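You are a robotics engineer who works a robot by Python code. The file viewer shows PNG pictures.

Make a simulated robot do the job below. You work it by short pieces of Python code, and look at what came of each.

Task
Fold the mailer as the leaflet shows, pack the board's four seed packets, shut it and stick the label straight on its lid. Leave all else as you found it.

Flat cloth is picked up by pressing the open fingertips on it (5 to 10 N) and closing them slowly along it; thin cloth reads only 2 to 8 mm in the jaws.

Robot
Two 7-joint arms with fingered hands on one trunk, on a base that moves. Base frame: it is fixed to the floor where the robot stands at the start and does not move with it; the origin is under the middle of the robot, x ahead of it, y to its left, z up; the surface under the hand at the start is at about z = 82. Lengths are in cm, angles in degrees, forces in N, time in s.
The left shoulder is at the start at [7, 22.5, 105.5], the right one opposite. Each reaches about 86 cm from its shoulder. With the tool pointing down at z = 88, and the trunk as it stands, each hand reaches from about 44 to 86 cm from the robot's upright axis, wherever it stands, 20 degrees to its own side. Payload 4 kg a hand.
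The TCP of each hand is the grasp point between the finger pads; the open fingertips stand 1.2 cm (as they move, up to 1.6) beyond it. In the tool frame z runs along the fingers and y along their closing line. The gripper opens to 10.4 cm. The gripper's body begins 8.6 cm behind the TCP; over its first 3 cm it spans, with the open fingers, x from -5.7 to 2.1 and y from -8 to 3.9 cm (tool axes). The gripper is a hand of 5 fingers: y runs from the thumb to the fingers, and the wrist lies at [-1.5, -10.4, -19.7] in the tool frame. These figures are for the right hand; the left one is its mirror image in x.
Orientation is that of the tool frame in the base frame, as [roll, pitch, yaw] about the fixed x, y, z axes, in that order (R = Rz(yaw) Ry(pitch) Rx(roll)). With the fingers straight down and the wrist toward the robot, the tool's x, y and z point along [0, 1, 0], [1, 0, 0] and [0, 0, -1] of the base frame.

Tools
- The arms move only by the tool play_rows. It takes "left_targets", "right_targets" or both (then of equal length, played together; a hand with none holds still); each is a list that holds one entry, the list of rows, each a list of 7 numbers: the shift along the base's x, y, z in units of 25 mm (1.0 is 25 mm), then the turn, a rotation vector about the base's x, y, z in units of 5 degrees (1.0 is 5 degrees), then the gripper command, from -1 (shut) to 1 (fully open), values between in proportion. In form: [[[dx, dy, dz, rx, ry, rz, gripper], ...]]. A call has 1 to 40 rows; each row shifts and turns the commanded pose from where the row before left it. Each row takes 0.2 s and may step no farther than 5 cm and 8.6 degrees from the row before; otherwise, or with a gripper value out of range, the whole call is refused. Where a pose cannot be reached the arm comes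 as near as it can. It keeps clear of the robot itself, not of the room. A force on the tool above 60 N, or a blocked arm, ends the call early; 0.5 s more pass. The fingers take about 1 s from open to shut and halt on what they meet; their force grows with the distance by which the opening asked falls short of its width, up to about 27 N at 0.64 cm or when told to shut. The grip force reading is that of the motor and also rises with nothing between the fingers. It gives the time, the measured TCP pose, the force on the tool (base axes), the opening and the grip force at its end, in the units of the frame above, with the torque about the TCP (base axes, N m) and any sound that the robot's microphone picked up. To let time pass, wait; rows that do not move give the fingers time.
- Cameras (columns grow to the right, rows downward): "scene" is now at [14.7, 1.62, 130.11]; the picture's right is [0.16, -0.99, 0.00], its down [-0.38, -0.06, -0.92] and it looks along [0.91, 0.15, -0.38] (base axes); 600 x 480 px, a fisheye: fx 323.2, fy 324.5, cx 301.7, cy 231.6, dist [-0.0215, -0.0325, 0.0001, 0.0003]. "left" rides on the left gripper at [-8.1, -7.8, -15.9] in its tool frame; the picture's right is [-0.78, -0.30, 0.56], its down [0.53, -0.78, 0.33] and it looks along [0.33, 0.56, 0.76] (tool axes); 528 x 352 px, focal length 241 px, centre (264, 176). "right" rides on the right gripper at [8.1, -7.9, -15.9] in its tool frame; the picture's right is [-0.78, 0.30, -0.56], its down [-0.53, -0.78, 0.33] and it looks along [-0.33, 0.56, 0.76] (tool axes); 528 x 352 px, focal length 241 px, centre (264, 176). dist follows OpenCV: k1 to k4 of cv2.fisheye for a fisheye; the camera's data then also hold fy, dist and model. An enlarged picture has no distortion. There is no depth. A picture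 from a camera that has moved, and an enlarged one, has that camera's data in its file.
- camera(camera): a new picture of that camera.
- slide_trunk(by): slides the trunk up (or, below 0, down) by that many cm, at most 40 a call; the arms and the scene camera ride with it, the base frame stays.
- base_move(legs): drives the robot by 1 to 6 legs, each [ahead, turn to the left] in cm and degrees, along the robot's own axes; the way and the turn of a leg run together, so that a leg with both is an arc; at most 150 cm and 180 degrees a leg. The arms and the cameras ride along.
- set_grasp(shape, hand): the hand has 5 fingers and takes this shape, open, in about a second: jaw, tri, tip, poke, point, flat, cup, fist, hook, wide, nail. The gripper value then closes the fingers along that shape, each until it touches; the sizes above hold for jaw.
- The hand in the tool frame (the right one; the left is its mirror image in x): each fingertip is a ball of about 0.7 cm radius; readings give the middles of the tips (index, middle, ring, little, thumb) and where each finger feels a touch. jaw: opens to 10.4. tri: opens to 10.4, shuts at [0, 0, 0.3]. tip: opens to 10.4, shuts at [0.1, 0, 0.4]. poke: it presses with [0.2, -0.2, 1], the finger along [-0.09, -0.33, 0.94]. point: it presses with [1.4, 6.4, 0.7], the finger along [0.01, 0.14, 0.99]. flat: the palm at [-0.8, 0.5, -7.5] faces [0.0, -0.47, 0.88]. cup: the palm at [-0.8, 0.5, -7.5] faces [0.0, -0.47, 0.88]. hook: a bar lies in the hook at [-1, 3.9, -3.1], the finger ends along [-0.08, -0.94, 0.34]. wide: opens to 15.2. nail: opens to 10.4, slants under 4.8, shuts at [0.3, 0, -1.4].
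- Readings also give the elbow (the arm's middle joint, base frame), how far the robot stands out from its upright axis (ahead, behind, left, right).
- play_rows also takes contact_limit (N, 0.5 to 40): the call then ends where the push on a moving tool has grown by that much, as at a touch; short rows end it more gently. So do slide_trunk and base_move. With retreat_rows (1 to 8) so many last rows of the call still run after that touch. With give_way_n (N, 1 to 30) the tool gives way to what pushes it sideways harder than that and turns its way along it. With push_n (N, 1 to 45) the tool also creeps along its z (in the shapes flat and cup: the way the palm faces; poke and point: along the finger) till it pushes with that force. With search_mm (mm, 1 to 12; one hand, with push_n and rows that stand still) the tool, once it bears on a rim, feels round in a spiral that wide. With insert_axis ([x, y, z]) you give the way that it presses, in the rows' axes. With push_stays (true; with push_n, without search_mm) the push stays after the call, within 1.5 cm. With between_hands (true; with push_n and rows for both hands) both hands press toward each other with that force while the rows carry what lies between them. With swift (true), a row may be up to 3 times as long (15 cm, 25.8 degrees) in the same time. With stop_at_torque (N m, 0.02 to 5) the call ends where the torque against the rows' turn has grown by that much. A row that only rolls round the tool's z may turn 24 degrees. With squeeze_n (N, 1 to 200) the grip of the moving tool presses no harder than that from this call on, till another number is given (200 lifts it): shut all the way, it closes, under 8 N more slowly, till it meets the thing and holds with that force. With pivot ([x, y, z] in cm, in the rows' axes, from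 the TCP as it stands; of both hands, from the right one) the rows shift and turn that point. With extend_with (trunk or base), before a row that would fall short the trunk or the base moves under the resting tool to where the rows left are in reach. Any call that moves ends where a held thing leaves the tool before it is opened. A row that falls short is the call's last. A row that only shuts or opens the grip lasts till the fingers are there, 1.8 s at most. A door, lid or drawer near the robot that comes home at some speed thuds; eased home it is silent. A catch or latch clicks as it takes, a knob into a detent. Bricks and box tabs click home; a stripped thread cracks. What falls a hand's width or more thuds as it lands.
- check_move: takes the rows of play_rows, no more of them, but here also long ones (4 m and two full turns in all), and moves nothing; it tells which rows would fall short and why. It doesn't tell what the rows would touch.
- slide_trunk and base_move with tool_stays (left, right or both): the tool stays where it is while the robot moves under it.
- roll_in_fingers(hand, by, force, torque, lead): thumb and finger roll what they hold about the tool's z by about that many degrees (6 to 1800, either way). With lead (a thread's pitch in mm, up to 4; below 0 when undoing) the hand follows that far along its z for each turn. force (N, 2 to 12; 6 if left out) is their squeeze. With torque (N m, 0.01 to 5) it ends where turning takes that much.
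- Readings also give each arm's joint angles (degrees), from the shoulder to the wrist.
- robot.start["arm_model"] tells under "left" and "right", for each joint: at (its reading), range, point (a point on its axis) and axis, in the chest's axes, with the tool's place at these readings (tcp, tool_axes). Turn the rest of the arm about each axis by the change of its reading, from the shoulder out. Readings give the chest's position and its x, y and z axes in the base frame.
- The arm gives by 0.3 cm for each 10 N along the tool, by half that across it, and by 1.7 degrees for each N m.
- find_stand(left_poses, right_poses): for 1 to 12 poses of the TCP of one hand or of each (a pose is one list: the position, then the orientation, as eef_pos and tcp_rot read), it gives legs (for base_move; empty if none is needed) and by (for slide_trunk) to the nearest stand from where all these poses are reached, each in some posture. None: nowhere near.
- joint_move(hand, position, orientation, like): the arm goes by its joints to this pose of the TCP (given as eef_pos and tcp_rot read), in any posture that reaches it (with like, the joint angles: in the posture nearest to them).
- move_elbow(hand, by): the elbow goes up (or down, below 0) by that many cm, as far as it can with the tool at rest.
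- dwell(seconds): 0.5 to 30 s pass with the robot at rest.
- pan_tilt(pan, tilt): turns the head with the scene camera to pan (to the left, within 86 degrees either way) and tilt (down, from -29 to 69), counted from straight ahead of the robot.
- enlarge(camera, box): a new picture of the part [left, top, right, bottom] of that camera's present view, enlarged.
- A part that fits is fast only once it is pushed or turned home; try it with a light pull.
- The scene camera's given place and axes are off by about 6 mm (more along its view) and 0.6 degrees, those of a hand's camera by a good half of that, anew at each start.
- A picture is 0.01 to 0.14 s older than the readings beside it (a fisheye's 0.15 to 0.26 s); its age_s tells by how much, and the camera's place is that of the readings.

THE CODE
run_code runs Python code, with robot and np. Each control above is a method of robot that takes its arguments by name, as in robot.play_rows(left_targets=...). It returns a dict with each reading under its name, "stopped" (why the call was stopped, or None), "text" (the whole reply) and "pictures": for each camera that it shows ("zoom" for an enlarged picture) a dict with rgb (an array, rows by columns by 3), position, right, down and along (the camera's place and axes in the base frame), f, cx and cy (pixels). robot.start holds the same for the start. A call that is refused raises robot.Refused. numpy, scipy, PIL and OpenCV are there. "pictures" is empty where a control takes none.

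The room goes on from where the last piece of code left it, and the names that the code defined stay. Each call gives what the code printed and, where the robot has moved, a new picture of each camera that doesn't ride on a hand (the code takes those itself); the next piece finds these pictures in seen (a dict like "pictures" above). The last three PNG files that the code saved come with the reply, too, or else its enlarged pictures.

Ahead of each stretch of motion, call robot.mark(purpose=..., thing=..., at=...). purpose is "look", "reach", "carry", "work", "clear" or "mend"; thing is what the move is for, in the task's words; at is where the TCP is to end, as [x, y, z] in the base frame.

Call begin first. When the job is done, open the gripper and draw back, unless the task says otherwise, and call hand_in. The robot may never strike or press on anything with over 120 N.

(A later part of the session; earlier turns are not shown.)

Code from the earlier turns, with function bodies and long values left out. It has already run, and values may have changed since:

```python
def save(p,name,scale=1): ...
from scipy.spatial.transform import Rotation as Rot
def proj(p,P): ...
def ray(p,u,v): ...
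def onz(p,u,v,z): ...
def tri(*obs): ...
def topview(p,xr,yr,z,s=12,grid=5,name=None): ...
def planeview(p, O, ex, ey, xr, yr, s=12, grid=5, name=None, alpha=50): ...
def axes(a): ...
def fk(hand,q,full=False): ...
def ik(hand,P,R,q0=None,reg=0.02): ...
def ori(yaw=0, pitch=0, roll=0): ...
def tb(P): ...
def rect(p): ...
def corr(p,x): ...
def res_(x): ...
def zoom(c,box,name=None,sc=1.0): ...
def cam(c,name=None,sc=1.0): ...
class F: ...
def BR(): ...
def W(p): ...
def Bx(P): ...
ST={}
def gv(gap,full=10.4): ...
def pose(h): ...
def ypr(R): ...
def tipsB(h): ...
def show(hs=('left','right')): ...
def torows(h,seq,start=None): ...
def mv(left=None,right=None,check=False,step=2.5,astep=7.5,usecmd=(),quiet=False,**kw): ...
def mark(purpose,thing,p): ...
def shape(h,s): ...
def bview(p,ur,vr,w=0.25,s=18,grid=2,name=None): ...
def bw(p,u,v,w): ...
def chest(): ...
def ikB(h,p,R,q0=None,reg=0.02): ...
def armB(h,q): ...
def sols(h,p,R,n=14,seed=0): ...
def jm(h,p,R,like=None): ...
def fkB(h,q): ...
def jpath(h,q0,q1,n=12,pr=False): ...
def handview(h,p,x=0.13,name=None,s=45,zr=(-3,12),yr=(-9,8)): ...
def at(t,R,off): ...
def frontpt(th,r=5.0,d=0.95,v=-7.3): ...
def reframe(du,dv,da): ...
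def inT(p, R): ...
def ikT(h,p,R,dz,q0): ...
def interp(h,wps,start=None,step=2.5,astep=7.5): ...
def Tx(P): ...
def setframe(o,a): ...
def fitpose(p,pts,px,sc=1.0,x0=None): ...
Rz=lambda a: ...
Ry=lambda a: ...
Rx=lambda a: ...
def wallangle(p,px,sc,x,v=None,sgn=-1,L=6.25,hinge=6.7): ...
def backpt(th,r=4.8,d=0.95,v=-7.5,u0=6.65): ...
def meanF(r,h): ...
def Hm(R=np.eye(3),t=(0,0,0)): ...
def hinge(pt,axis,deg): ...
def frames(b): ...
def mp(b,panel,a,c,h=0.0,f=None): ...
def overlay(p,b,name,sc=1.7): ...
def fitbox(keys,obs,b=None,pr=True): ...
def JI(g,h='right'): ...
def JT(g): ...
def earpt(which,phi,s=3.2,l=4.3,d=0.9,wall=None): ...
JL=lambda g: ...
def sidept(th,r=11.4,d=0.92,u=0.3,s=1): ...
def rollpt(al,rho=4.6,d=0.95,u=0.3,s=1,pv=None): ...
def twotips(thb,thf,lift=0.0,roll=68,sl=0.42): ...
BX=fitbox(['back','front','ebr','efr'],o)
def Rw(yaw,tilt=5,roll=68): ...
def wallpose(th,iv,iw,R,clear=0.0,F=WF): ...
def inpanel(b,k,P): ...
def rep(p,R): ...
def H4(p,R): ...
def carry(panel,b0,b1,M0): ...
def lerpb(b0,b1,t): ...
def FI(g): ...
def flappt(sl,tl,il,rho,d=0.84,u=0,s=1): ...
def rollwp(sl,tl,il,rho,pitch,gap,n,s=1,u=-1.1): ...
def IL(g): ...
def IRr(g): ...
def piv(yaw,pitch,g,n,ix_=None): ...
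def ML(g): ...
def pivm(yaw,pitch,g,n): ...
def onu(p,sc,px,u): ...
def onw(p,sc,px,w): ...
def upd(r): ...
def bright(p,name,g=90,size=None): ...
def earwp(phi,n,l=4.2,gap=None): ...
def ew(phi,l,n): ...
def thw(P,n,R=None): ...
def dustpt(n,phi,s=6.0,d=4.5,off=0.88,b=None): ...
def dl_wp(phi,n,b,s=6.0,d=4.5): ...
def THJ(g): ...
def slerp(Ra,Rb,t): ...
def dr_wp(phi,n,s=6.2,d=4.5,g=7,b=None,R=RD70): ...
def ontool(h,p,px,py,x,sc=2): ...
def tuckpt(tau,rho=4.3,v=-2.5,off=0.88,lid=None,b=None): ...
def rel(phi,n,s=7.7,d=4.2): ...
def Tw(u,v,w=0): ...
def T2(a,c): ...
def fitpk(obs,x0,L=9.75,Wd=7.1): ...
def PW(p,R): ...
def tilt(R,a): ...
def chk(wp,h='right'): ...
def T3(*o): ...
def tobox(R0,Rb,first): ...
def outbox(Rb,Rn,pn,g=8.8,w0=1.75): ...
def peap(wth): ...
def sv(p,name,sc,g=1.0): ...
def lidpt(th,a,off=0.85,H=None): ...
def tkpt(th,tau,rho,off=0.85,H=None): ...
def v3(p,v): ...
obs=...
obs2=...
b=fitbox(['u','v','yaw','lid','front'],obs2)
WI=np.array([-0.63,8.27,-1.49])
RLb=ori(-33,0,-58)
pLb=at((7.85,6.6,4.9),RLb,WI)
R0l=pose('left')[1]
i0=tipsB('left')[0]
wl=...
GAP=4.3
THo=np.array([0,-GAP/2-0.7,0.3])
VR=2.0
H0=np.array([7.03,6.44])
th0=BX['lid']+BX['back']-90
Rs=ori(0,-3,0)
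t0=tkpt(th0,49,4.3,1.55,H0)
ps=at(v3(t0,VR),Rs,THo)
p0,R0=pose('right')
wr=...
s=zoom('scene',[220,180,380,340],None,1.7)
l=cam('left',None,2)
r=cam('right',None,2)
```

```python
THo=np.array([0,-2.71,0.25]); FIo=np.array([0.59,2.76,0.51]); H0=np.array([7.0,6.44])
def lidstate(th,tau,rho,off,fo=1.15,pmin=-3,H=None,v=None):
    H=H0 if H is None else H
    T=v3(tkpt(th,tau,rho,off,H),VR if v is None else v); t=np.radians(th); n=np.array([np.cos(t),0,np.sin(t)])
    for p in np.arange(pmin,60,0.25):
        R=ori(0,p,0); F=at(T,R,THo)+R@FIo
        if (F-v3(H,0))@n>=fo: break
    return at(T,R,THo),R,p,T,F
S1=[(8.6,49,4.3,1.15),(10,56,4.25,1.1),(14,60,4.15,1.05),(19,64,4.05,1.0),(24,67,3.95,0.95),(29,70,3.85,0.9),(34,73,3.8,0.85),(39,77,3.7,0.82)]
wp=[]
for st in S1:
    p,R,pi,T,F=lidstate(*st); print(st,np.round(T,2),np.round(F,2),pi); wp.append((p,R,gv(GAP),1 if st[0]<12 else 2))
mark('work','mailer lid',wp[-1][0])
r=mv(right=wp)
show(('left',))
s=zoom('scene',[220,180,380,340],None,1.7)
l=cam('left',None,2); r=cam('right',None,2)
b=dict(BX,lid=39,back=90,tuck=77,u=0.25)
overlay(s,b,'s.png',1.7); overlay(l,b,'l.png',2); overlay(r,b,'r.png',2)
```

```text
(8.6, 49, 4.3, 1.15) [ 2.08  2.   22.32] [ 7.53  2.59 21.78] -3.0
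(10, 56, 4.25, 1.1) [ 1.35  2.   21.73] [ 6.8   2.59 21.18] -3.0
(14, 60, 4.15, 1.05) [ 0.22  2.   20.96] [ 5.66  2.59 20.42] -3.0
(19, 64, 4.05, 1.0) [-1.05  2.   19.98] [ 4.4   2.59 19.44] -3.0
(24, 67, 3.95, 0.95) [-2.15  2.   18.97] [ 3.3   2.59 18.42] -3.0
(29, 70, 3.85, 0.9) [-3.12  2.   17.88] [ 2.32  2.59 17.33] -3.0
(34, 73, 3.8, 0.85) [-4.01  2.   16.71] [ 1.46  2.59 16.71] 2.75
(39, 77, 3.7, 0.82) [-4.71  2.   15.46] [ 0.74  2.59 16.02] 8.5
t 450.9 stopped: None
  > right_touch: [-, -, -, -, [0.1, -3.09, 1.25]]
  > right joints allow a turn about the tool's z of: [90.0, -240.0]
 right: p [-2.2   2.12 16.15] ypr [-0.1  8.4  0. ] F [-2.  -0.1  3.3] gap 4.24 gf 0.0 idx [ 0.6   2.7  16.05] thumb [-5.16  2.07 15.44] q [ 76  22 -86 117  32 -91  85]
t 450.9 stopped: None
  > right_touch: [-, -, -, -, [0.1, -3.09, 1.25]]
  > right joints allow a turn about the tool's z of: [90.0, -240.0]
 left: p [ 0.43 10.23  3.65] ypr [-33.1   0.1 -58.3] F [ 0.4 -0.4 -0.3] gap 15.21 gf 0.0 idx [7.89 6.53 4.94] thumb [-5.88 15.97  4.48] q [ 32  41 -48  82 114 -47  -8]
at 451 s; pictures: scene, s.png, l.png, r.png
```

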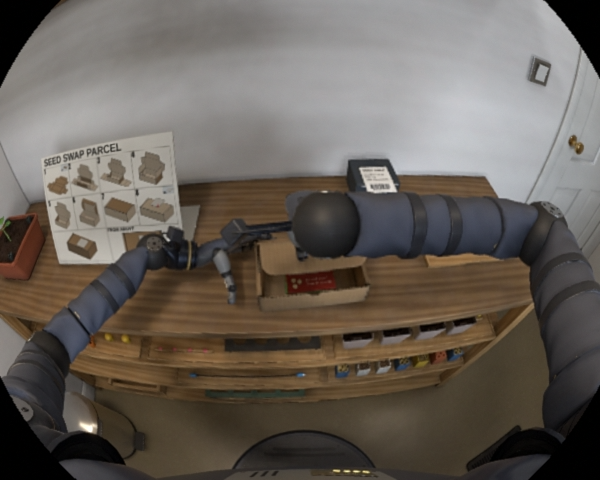

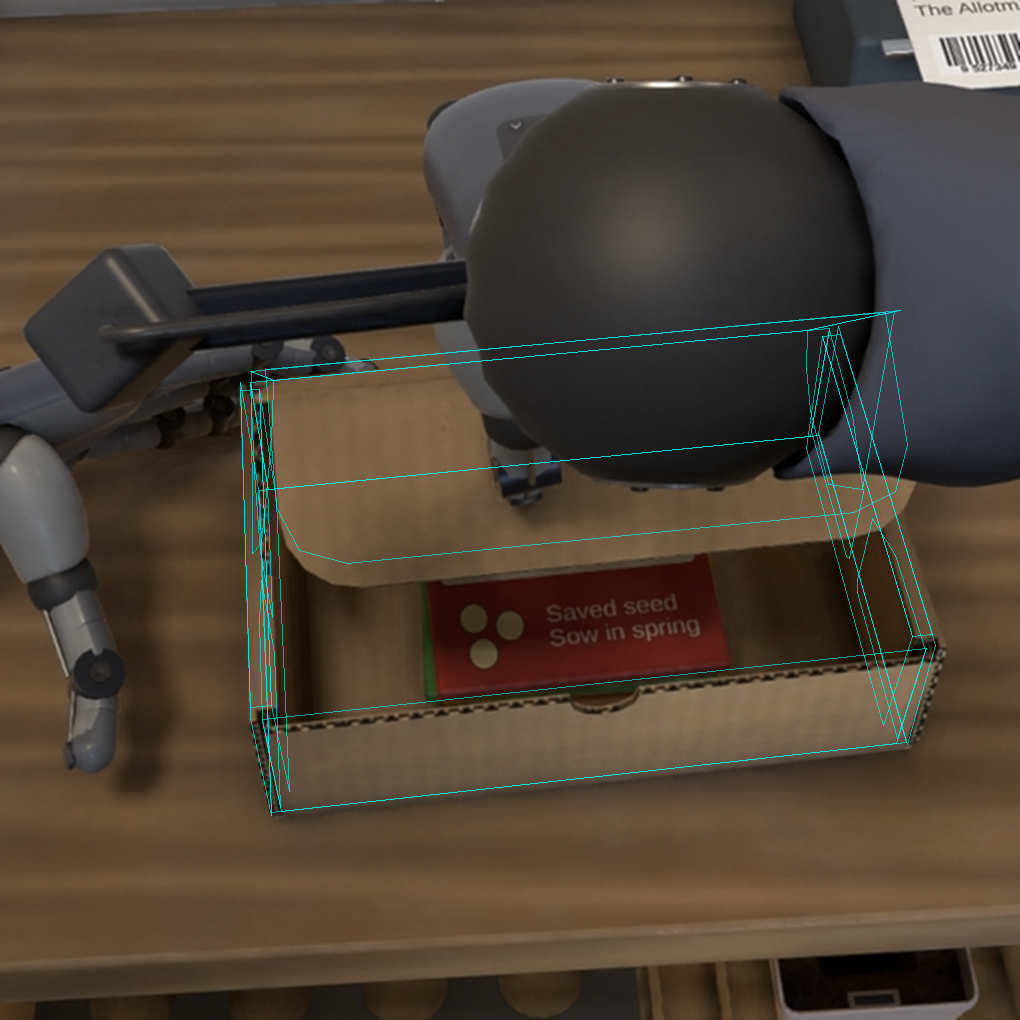

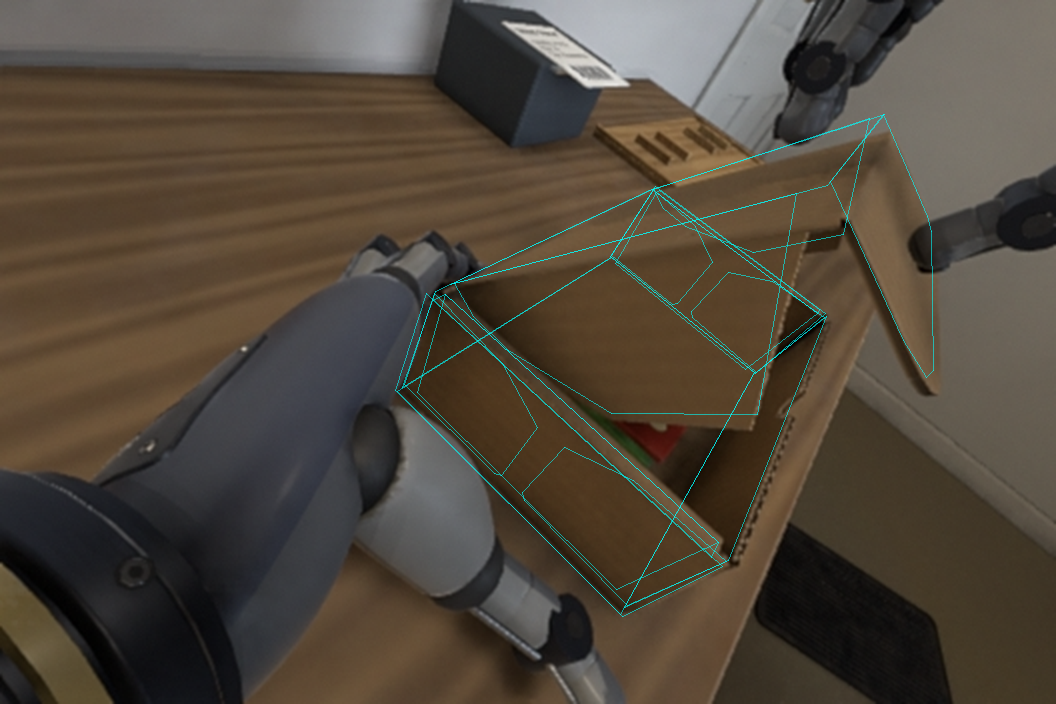

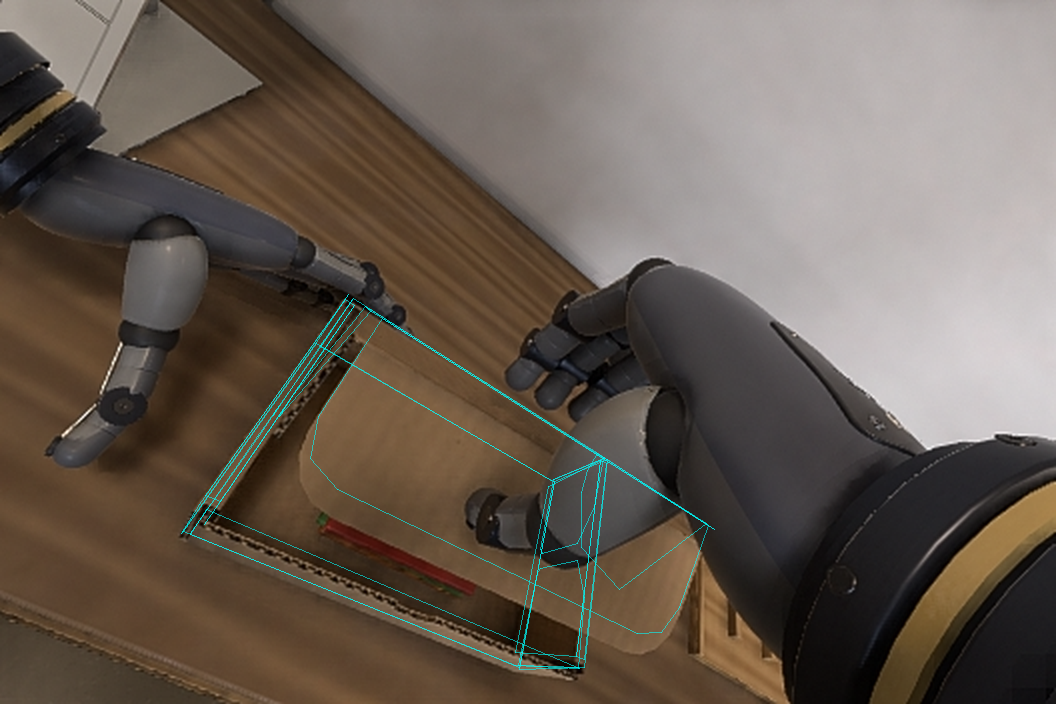

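```python
obs=[(l,2,'lid',(25.65,9.6,0),(843,223)),(l,2,'lid',(25.65,-9.6,-0.14),(889,131)),(l,2,'dl',(23.35,15,-0.14),(750,430)),(r,2,'lid',(25.65,9.6,0),(356,338)),(r,2,'front',(-13,10.45,0),(190,540)),(s,1.7,'front',(-13,10.45,0),(259,730)),(s,1.7,'front',(-13,-10.45,0),(937,662)),(l,2,'front',(-13,10.45,0),(733,564)),
(s,1.7,'tuck',(31.5,7.3,-0.14),(355,587)),(s,1.7,'tuck',(31.5,-7.3,-0.14),(862,537)),(r,2,'tuck',(31.5,7.3,-0.14),(320,512)),(r,2,'tuck',(31.5,-7.3,-0.14),(620,648)),(l,2,'tuck',(31.5,7.3,0),(932,392)),(l,2,'back',(13,10.45,0),(436,293))]
b=fitbox(['u','v','yaw','lid','tuck','back'],obs,dict(BX,lid=41,back=90,tuck=77))
fr=frames(b); T=tipsB('right')[4]; print('thumb in tuck frame',np.round(np.linalg.inv(fr['tuck'])@np.r_[T,1],2)[:3]-[25.65,0,0]); F=tipsB('right')[0]; print('index in lid',np.round(np.linalg.inv(fr['lid'])@np.r_[F,1],2)[:3]-[25.65,0,0])
overlay(l,b,'l.png',2); overlay(s,b,'s.png',1.7)
```

```text
{'u': -0.24, 'v': -0.04, 'yaw': -0.04, 'lid': 45.7, 'tuck': 75.5, 'back': 86.66} res cm [0.19 0.2  0.24 0.27 1.1  0.18 0.19 0.41 0.23 0.18 0.16 0.46 0.28 0.07]
thumb in tuck frame [ 3.23  2.11 -1.32]
index in lid [-1.34  2.74 -1.88]
at 451 s; pictures: l.png, s.png
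```

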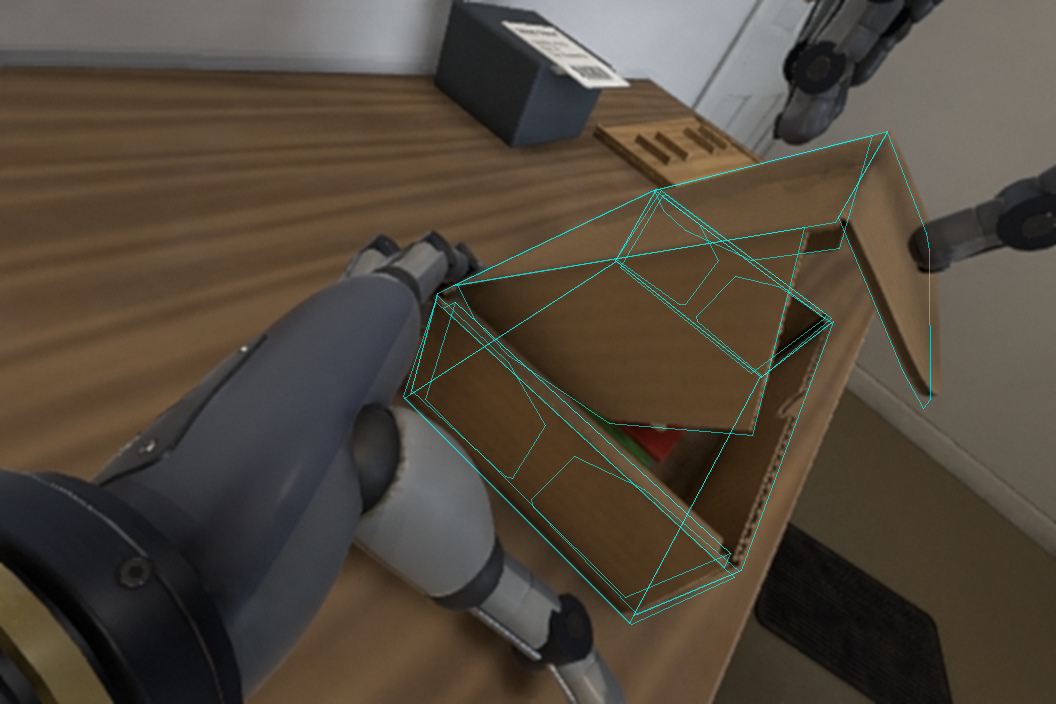

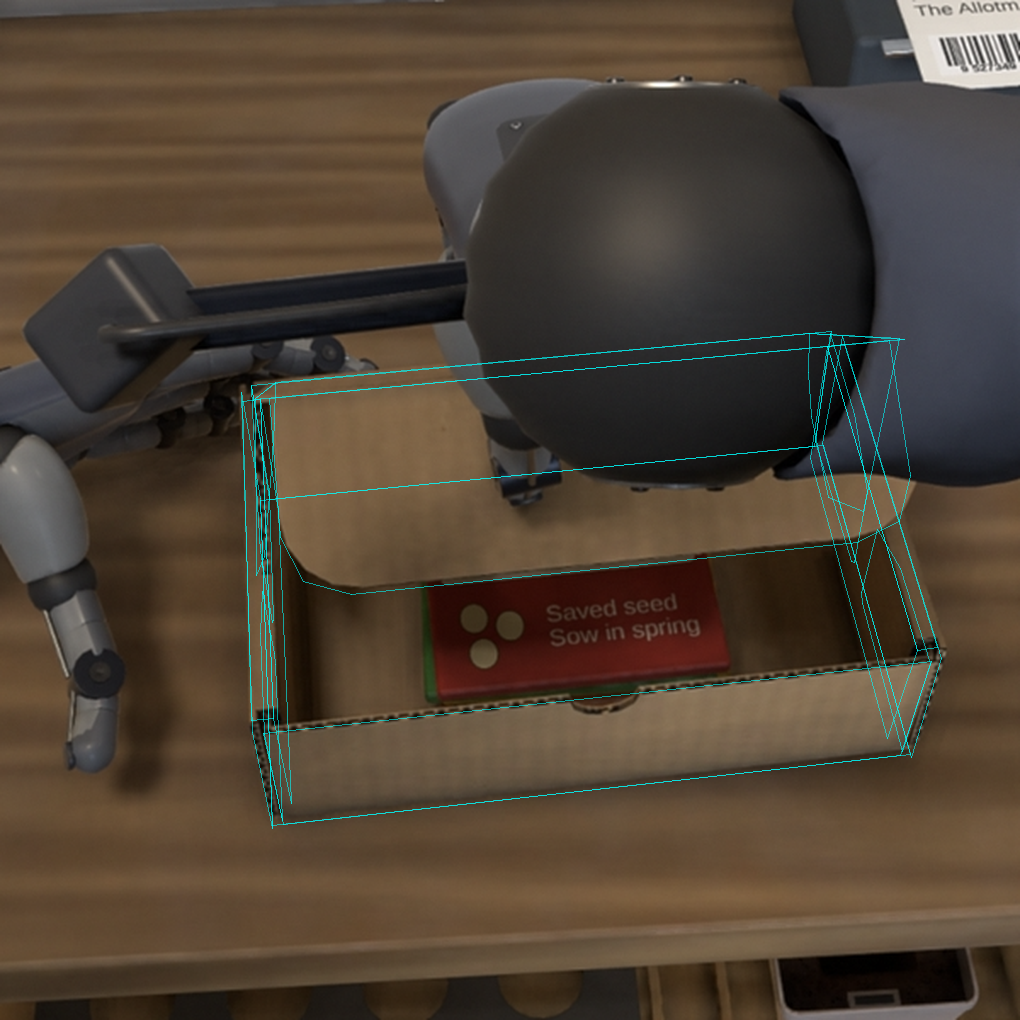

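```python
THo=np.array([0,-2.85,0.27]); H0=np.array([7.05,6.44])
S2=[(44,80,3.3,1.05,1.5),(47,87,3.3,0.9,1.2),(50,94,3.25,0.8,1.0),(53,100,3.2,0.68,0.88),(56,106,3.2,0.6,0.82)]
wp=[]
for st in S2:
    p,R,pi,T,F=lidstate(*st,pmin=9); print(st,np.round(T,2),np.round(F,2),pi); wp.append((p,R,gv(GAP),2))
mark('work','mailer tuck flap',wp[-1][0])
r=mv(right=wp)
show(('left',))
s=zoom('scene',[220,180,380,340],None,1.7)
l=cam('left',None,2); r=cam('right',None,2)
b=dict(BX,lid=56,back=90,tuck=106,u=0.3)
overlay(s,b,'s.png',1.7); overlay(l,b,'l.png',2); overlay(r,b,'r.png',2)
```

```text
(44, 80, 3.3, 1.05, 1.5) [-5.13  2.   14.64] [ 0.42  2.59 15.47] 11.0
(47, 87, 3.3, 0.9, 1.2) [-5.27  2.   13.49] [ 0.26  2.59 14.42] 12.0
(50, 94, 3.25, 0.8, 1.0) [-5.27  2.   12.48] [ 0.25  2.59 13.46] 12.5
(53, 100, 3.2, 0.68, 0.88) [-5.19  2.   11.57] [ 0.32  2.59 12.62] 13.25
(56, 106, 3.2, 0.6, 0.82) [-5.08  2.   10.71] [ 0.4   2.59 11.93] 15.0
t 453.4 stopped: None
  > left_touch: [[-0.73, 7.88, -1.3], -, -, -, -]
  > right_touch: [-, -, -, -, [-0.01, -2.64, 0.6]]
  > right joints allow a turn about the tool's z of: [80.0, -70.0]
 right: p [-2.53  1.9  11.65] ypr [ 0.3 14.9 -0.1] F [-5.7 -0.9  2.9] gap 4.34 gf 0.1 idx [ 0.27  2.5  11.87] thumb [-5.41  1.75 10.56] q [ 70  23 -92 118  17 -89  89]
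t 453.4 stopped: None
  > left_touch: [[-0.73, 7.88, -1.3], -, -, -, -]
  > right_touch: [-, -, -, -, [-0.01, -2.64, 0.6]]
  > right joints allow a turn about the tool's z of: [80.0, -70.0]
 left: p [ 0.44 10.27  3.74] ypr [-32.6  -0.2 -58.3] F [ 4.1 -0.2 -0.1] gap 15.21 gf 0.1 idx [8.02 6.66 5.02] thumb [-5.89 15.97  4.59] q [ 32  41 -48  82 114 -47  -8]
at 454 s; pictures: scene, s.png, l.png, r.png
```

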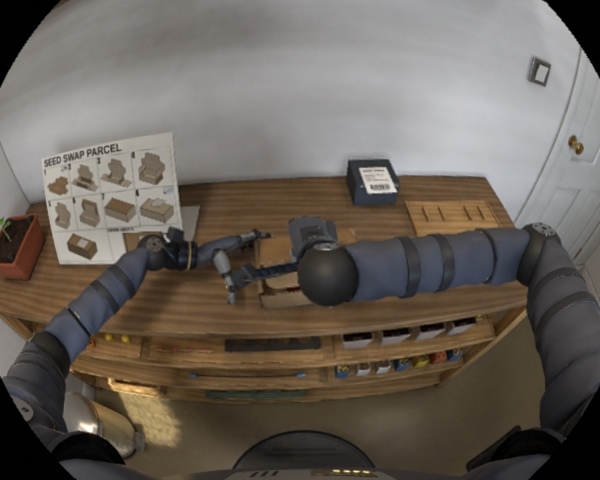

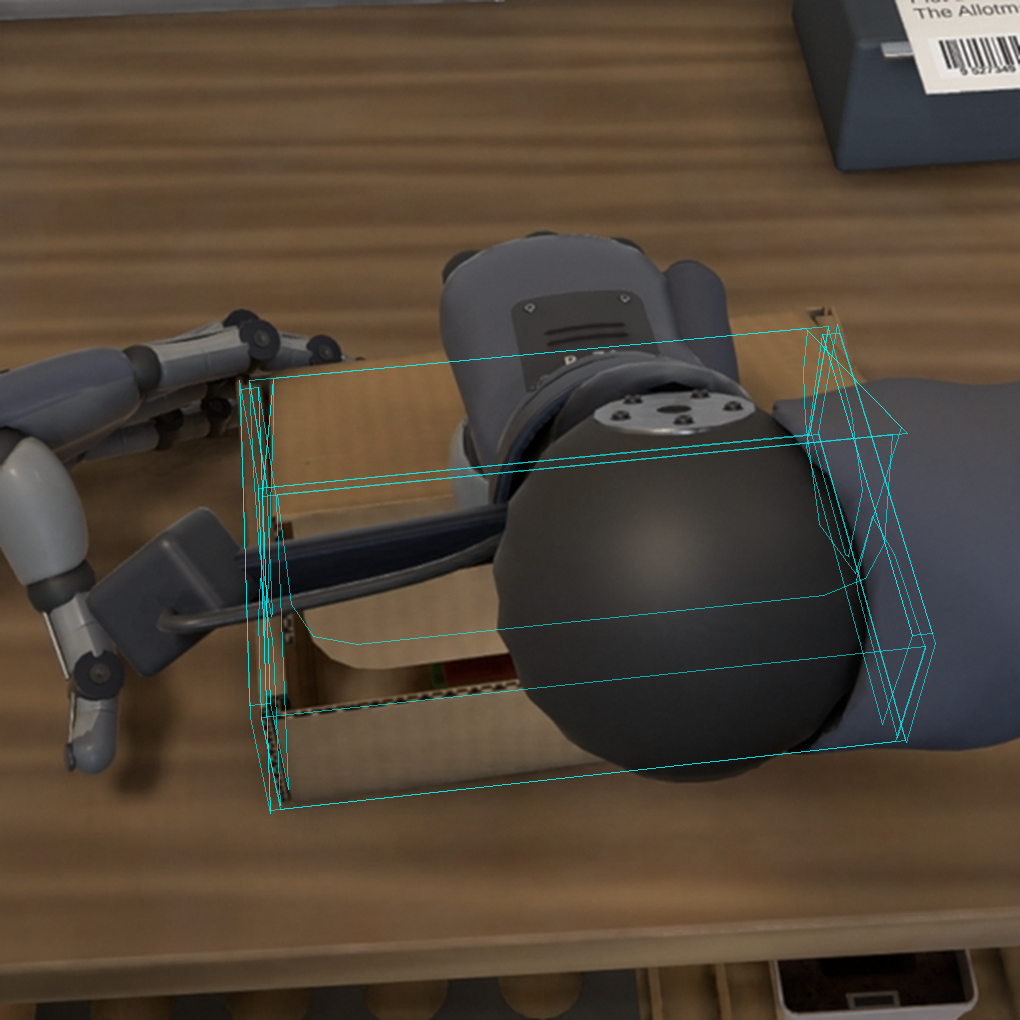

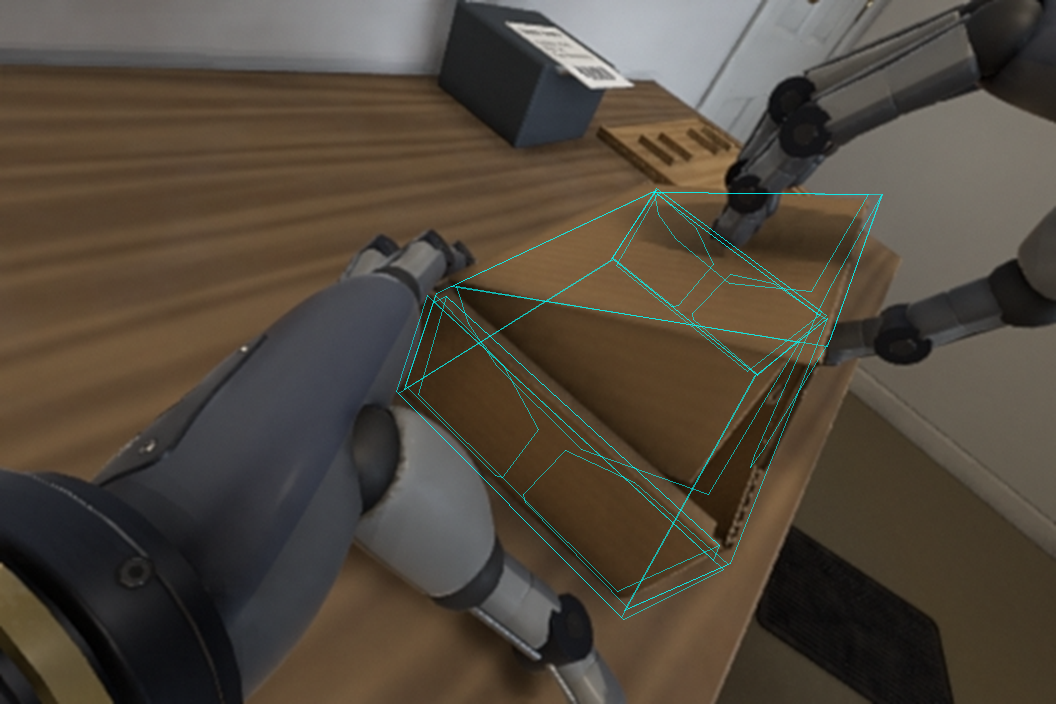

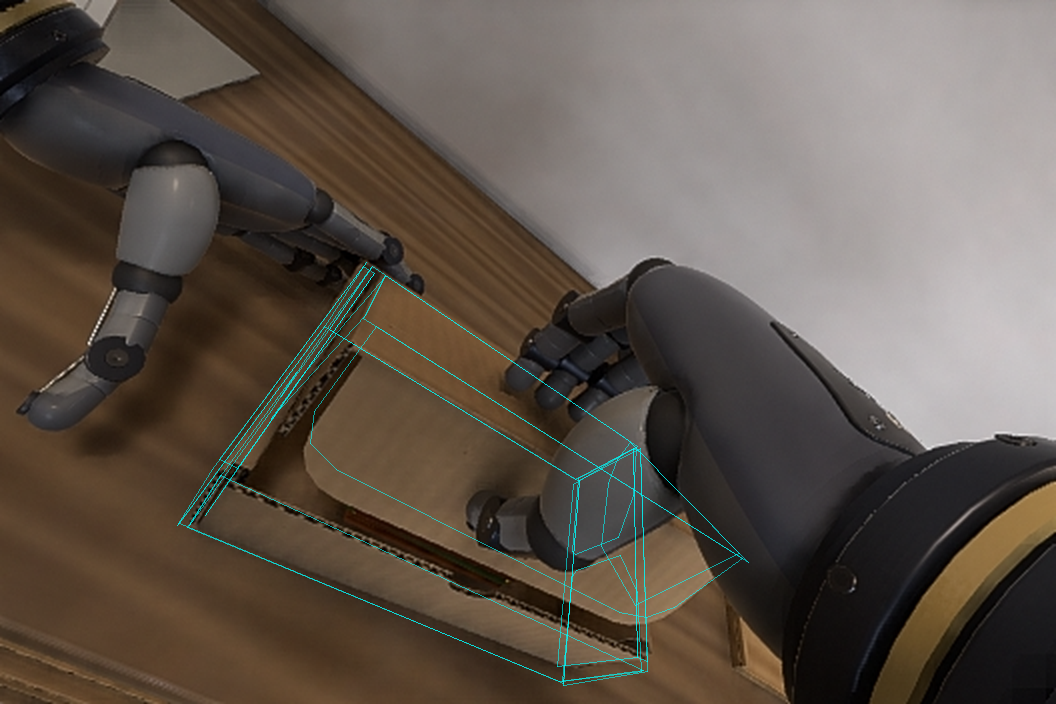

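```python
zl=zoom('left',[330,130,460,300],None,1); sv(zl,'l.png',2,2.2)
zr=zoom('right',[80,150,380,350],None,1); sv(zr,'r.png',2,1.8)
obs=[(l,2,'lid',(25.65,9.6,0),(815,362)),(l,2,'lid',(25.65,-9.6,-0.14),(871,198)),(r,2,'lid',(25.65,9.6,0),(353,345)),(r,2,'front',(-13,10.45,0),(224,484)),(r,2,'front',(-13,-10.45,0),(645,652)),(s,1.7,'front',(-13,10.45,0),(268,716)),(s,1.7,'back',(13,-10.45,0),(826,310)),(l,2,'front',(-13,10.45,0),(728,548)),
(s,1.7,'tuck',(31.5,7.3,-0.14),(368,668)),(r,2,'tuck',(31.5,7.3,-0.14),(328,496)),(r,2,'tuck',(31.5,-7.3,-0.14),(612,620)),(l,2,'back',(13,10.45,0),(434,296)),(s,1.7,'lid',(25.65,9.6,0),(275,520))]
b=fitbox(['u','v','yaw','lid','tuck','back','pitch'],obs,dict(BX,lid=57,back=90,tuck=103,u=0.5))
fr=frames(b); T=tipsB('right')[4]; print('thumb in tuck frame',np.round(np.linalg.inv(fr['tuck'])@np.r_[T,1],2)[:3]-[25.65,0,0]); F=tipsB('right')[0]; print('index in lid',np.round(np.linalg.inv(fr['lid'])@np.r_[F,1],2)[:3]-[25.65,0,0])
print('tip',mp(b,'tuck',31.5,0),'wall',mp(b,'front',-13,0),'hinge',mp(b,'back',13,0))
overlay(s,b,'s.png',1.7)
```

```text
l.png (352, 528, 3) 2
r.png (352, 528, 3) 2
{'u': 0.85, 'v': -0.04, 'yaw': 1.95, 'lid': 58.1, 'tuck': 100.62, 'back': 91.07, 'pitch': -0.77} res cm [0.35 0.15 0.12 0.37 0.13 0.09 0.24 0.28 0.09 0.15 0.18 0.09 0.1 ]
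thumb in tuck frame [ 2.75  2.   -0.87]
index in lid [-3.92  2.56 -1.12]
tip [-5.54524419 -0.2551769   7.34694223] wall [-6.12918392 -0.27502028  6.34414835] hinge [7.34266304 0.18277858 6.5262783 ]
at 454 s; pictures: l.png, r.png, s.png
```

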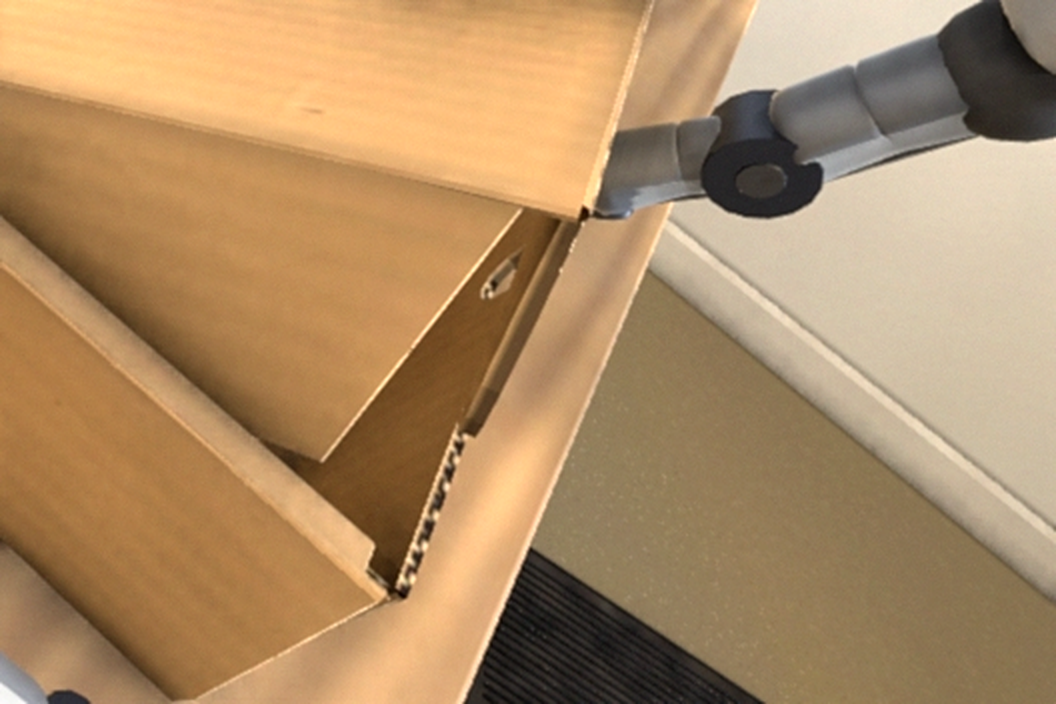

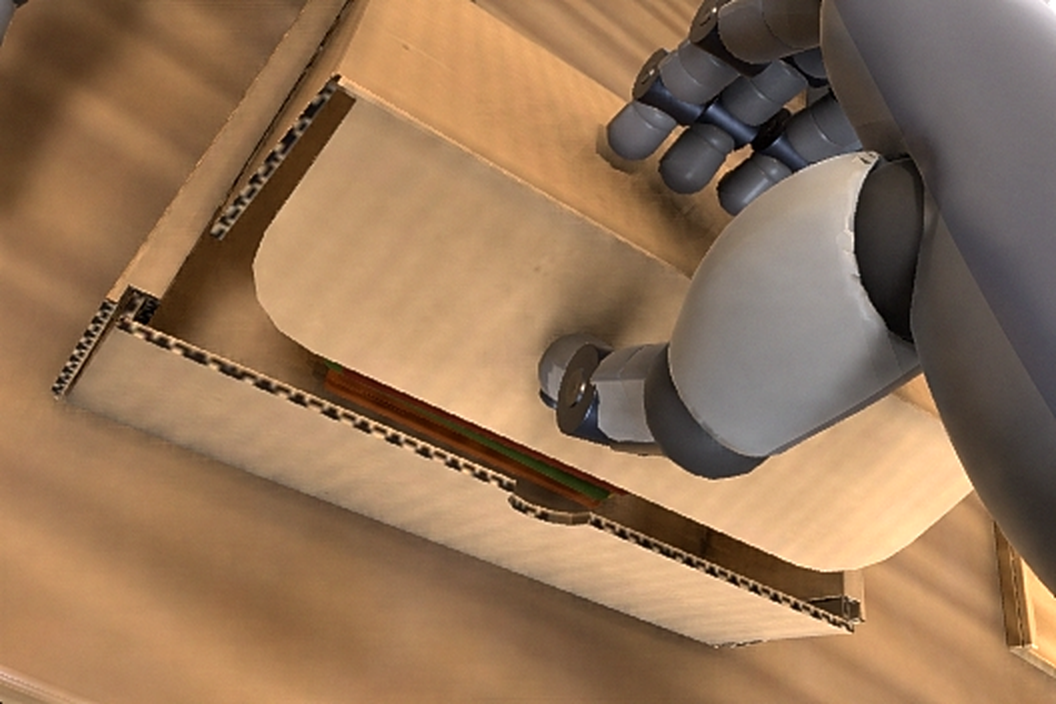

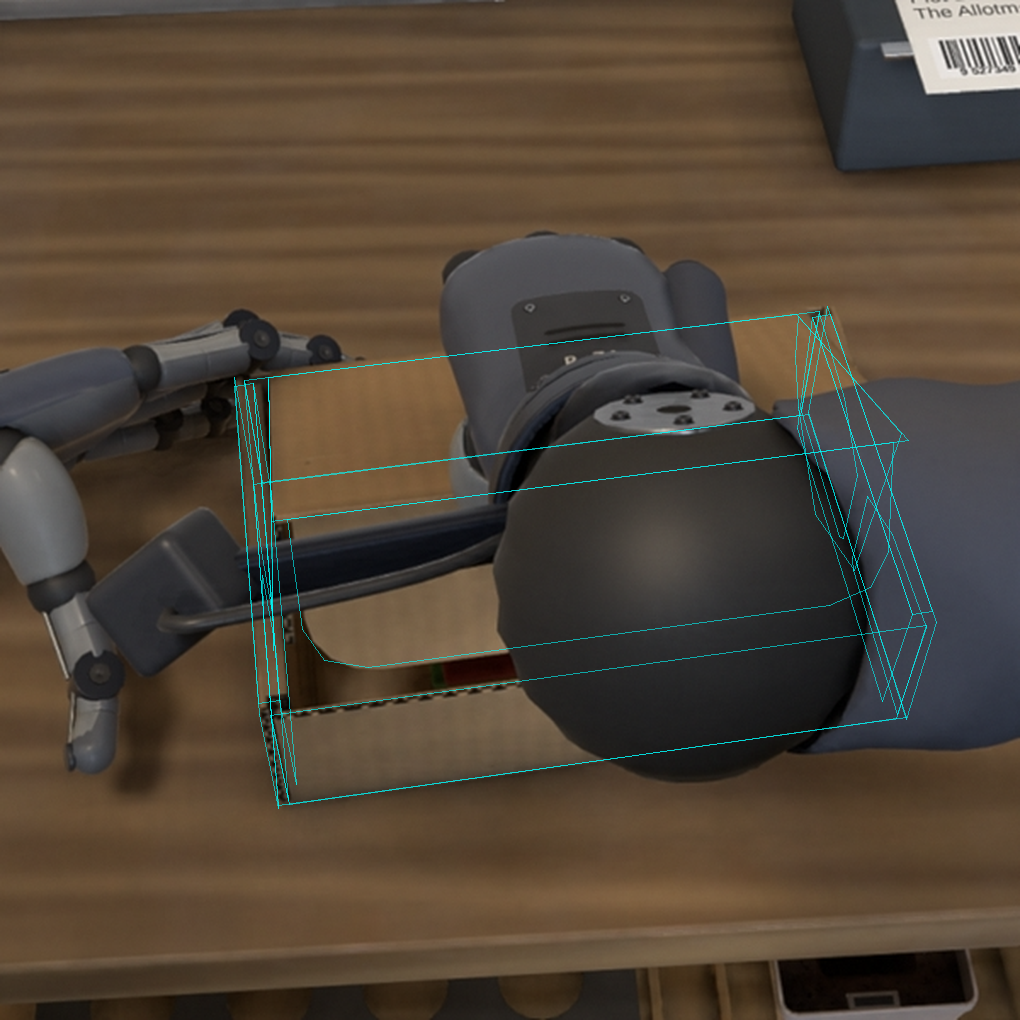

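```python
HH=np.array([7.28,0,6.5]); YW=1.9
def swing(p,R,ang,dp=(0,0,0)):
    ax=np.array([-np.sin(np.radians(YW)),np.cos(np.radians(YW)),0]); Q=Rot.from_rotvec(-ax*np.radians(ang)).as_matrix()
    return HH+Q@(p+np.array(dp)-HH),Q@R
p0,R0=pose('right')
inn=np.array([0.95,0,-0.3])
wp=[]
for a,d in [(1.5,0.2),(3,0.33),(5,0.38),(7.5,0.38),(10,0.3),(12,0.2)]:
    p,R=swing(p0,R0,a,inn*d); wp.append((p,R,gv(GAP),1)); print(np.round(p+R@THo,2),np.round(p+R@FIo,2),ypr(R))
mark('work','mailer lid',wp[-1][0])
r=mv(right=wp)
show(('left',))
zl=zoom('left',[330,130,460,300],None,1); sv(zl,'l.png',2,2.2)
zr=zoom('right',[80,150,380,350],None,1); sv(zr,'r.png',2,1.8)
```

```text
[-5.13  1.88 10.27] [ 0.32  2.5  11.63] [ 0.3 16.4 -0.1]
[-5.1   1.88  9.92] [ 0.31  2.5  11.41] [ 0.3 17.9 -0. ]
[-5.16  1.87  9.48] [ 0.19  2.49 11.16] [ 0.3 19.9  0. ]
[-5.28  1.87  8.93] [-0.    2.48 10.85] [ 0.3 22.4  0.1]
[-5.45  1.87  8.4 ] [-0.26  2.48 10.54] [ 0.3 24.9  0.2]
[-5.61  1.86  7.96] [-0.5   2.47 10.29] [ 0.3 26.9  0.2]
t 455.2 stopped: None
  > left_touch: [[-0.8, 7.9, -1.2], -, -, -, -]
  > right_touch: [-, -, -, -, [0.07, -2.31, 0.66]]
  > right joints allow a turn about the tool's z of: [40.0, -110.0]
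 right: p [-3.09  1.74  9.54] ypr [ 0.4 26.7  0.1] F [-3.2 -0.7  1.3] gap 4.21 gf 0.0 idx [-0.4   2.35 10.33] thumb [-5.44  1.66  7.93] q [  66   23 -101  121   -3  -90   96]
t 455.2 stopped: None
  > left_touch: [[-0.8, 7.9, -1.2], -, -, -, -]
  > right_touch: [-, -, -, -, [0.07, -2.31, 0.66]]
  > right joints allow a turn about the tool's z of: [40.0, -110.0]
 left: p [ 0.68 10.33  3.62] ypr [-32.3   0.  -58.3] F [ 5.5  0.9 -0.4] gap 15.2 gf 0.0 idx [8.1  6.6  4.86] thumb [-5.69 15.98  4.46] q [ 33  41 -48  82 114 -46  -7]
l.png (352, 528, 3) 2
r.png (352, 528, 3) 2
at 455 s; pictures: scene, l.png, r.png
```

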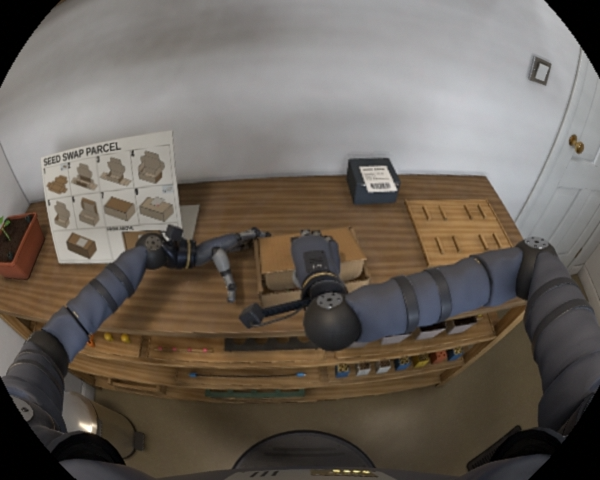

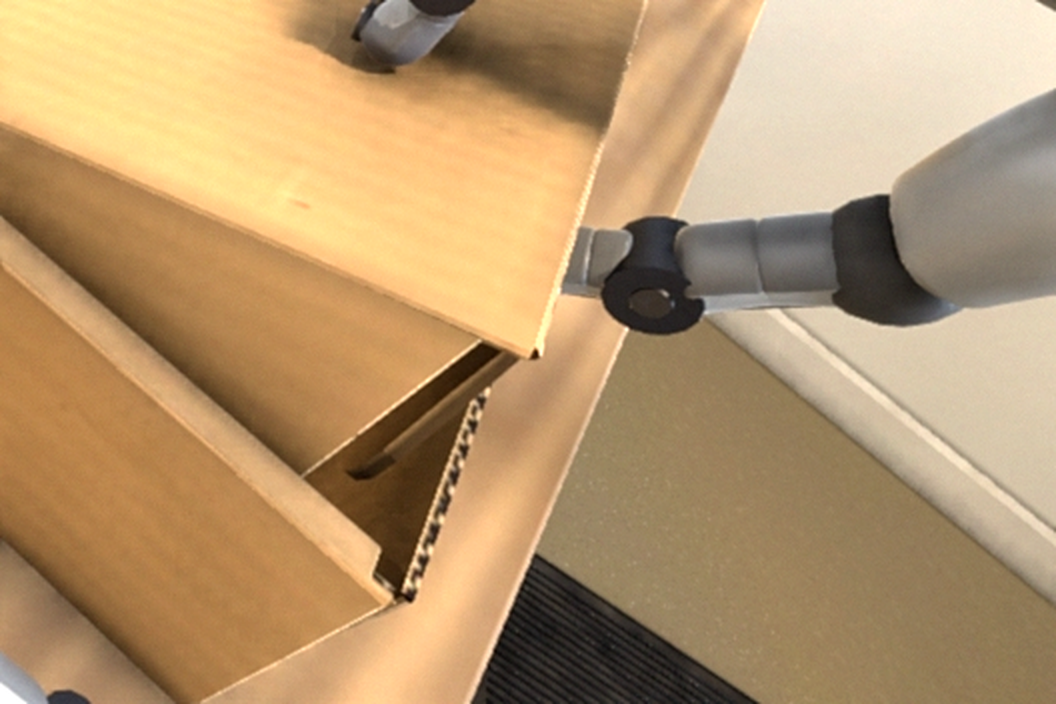

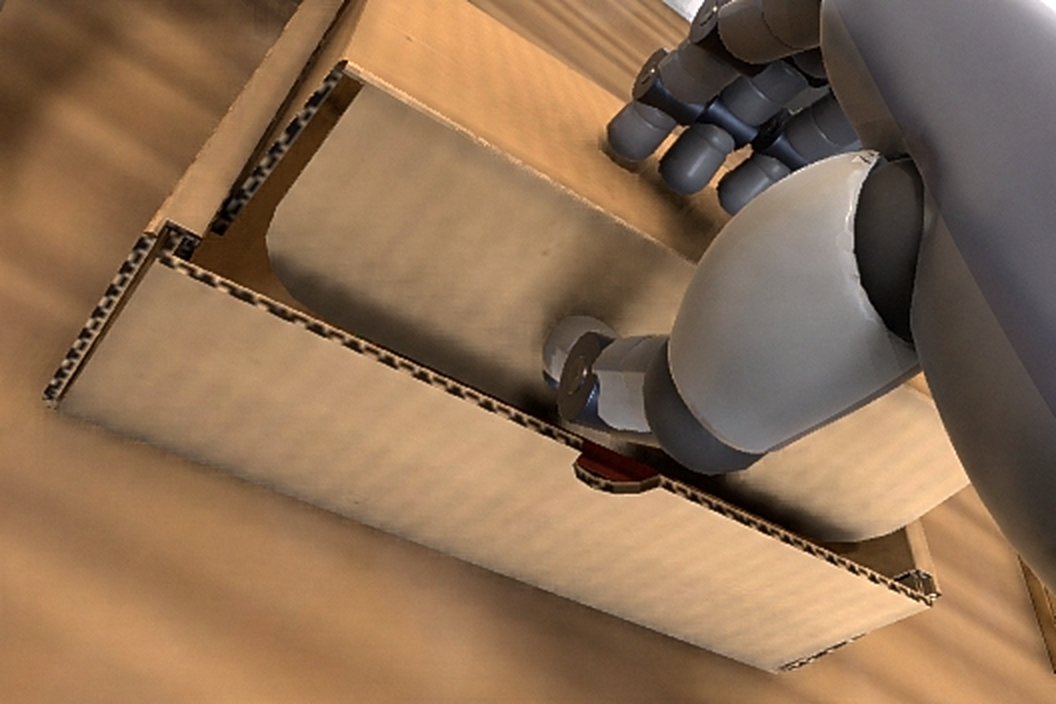

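```python
H1=np.array([7.35,6.5]); VI=2.4
wp=[]
for th,pi in [(71.5,20),(73,13),(75.5,6),(79,0),(83,-3),(87,-4),(90,-4)]:
    R=ori(0.5,pi,0); F=v3(lidpt(th,4.1,0.85,H1),VI); wp.append((at(F,R,FIo),R,gv(GAP),1)); print(np.round(F,2),np.round(wp[-1][0]+R@THo,2))
mark('work','mailer lid',wp[-1][0])
r=mv(right=wp)
show(('left',))
zl=zoom('left',[200,100,460,320],None,1); sv(zl,'l.png',2,2.2)
zr=zoom('right',[80,130,380,350],None,1); sv(zr,'r.png',2,1.8)
```

```text
[-0.58  2.4  10.05] [-5.93  1.76  8.36]
[-0.67  2.4   9.84] [-6.19  1.76  8.81]
[-0.81  2.4   9.49] [-6.41  1.76  9.14]
[-0.98  2.4   8.98] [-6.58  1.76  9.22]
[-1.13  2.4   8.4 ] [-6.72  1.76  8.93]
[-1.24  2.4   7.8 ] [-6.82  1.76  8.43]
[-1.3   2.4   7.35] [-6.87  1.76  7.98]
t 457.1 stopped: None
  > right_touch: [[0.86, 3.07, 1.22], -, -, -, -]
  > right joints allow a turn about the tool's z of: [100.0, -220.0]
 right: p [-3.67  1.71  7.87] ypr [ 0.  -3.1  0.1] F [ 1.  -0.9  2.1] gap 4.15 gf 0.0 idx [-0.8  2.3  7.3] thumb [-6.54  1.77  7.61] q [ 70  22 -89 110  37 -85  82]
t 457.1 stopped: None
  > right_touch: [[0.86, 3.07, 1.22], -, -, -, -]
  > right joints allow a turn about the tool's z of: [100.0, -220.0]
 left: p [ 0.35 10.16  3.59] ypr [-33.   -0.1 -58.2] F [ 0.2 -0.1  0.4] gap 15.09 gf 0.0 idx [7.61 6.29 4.95] thumb [-5.95 15.9   4.44] q [ 33  41 -48  82 114 -47  -7]
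l.png (352, 528, 3) 2
r.png (352, 528, 3) 2
at 457 s; pictures: scene, l.png, r.png
```

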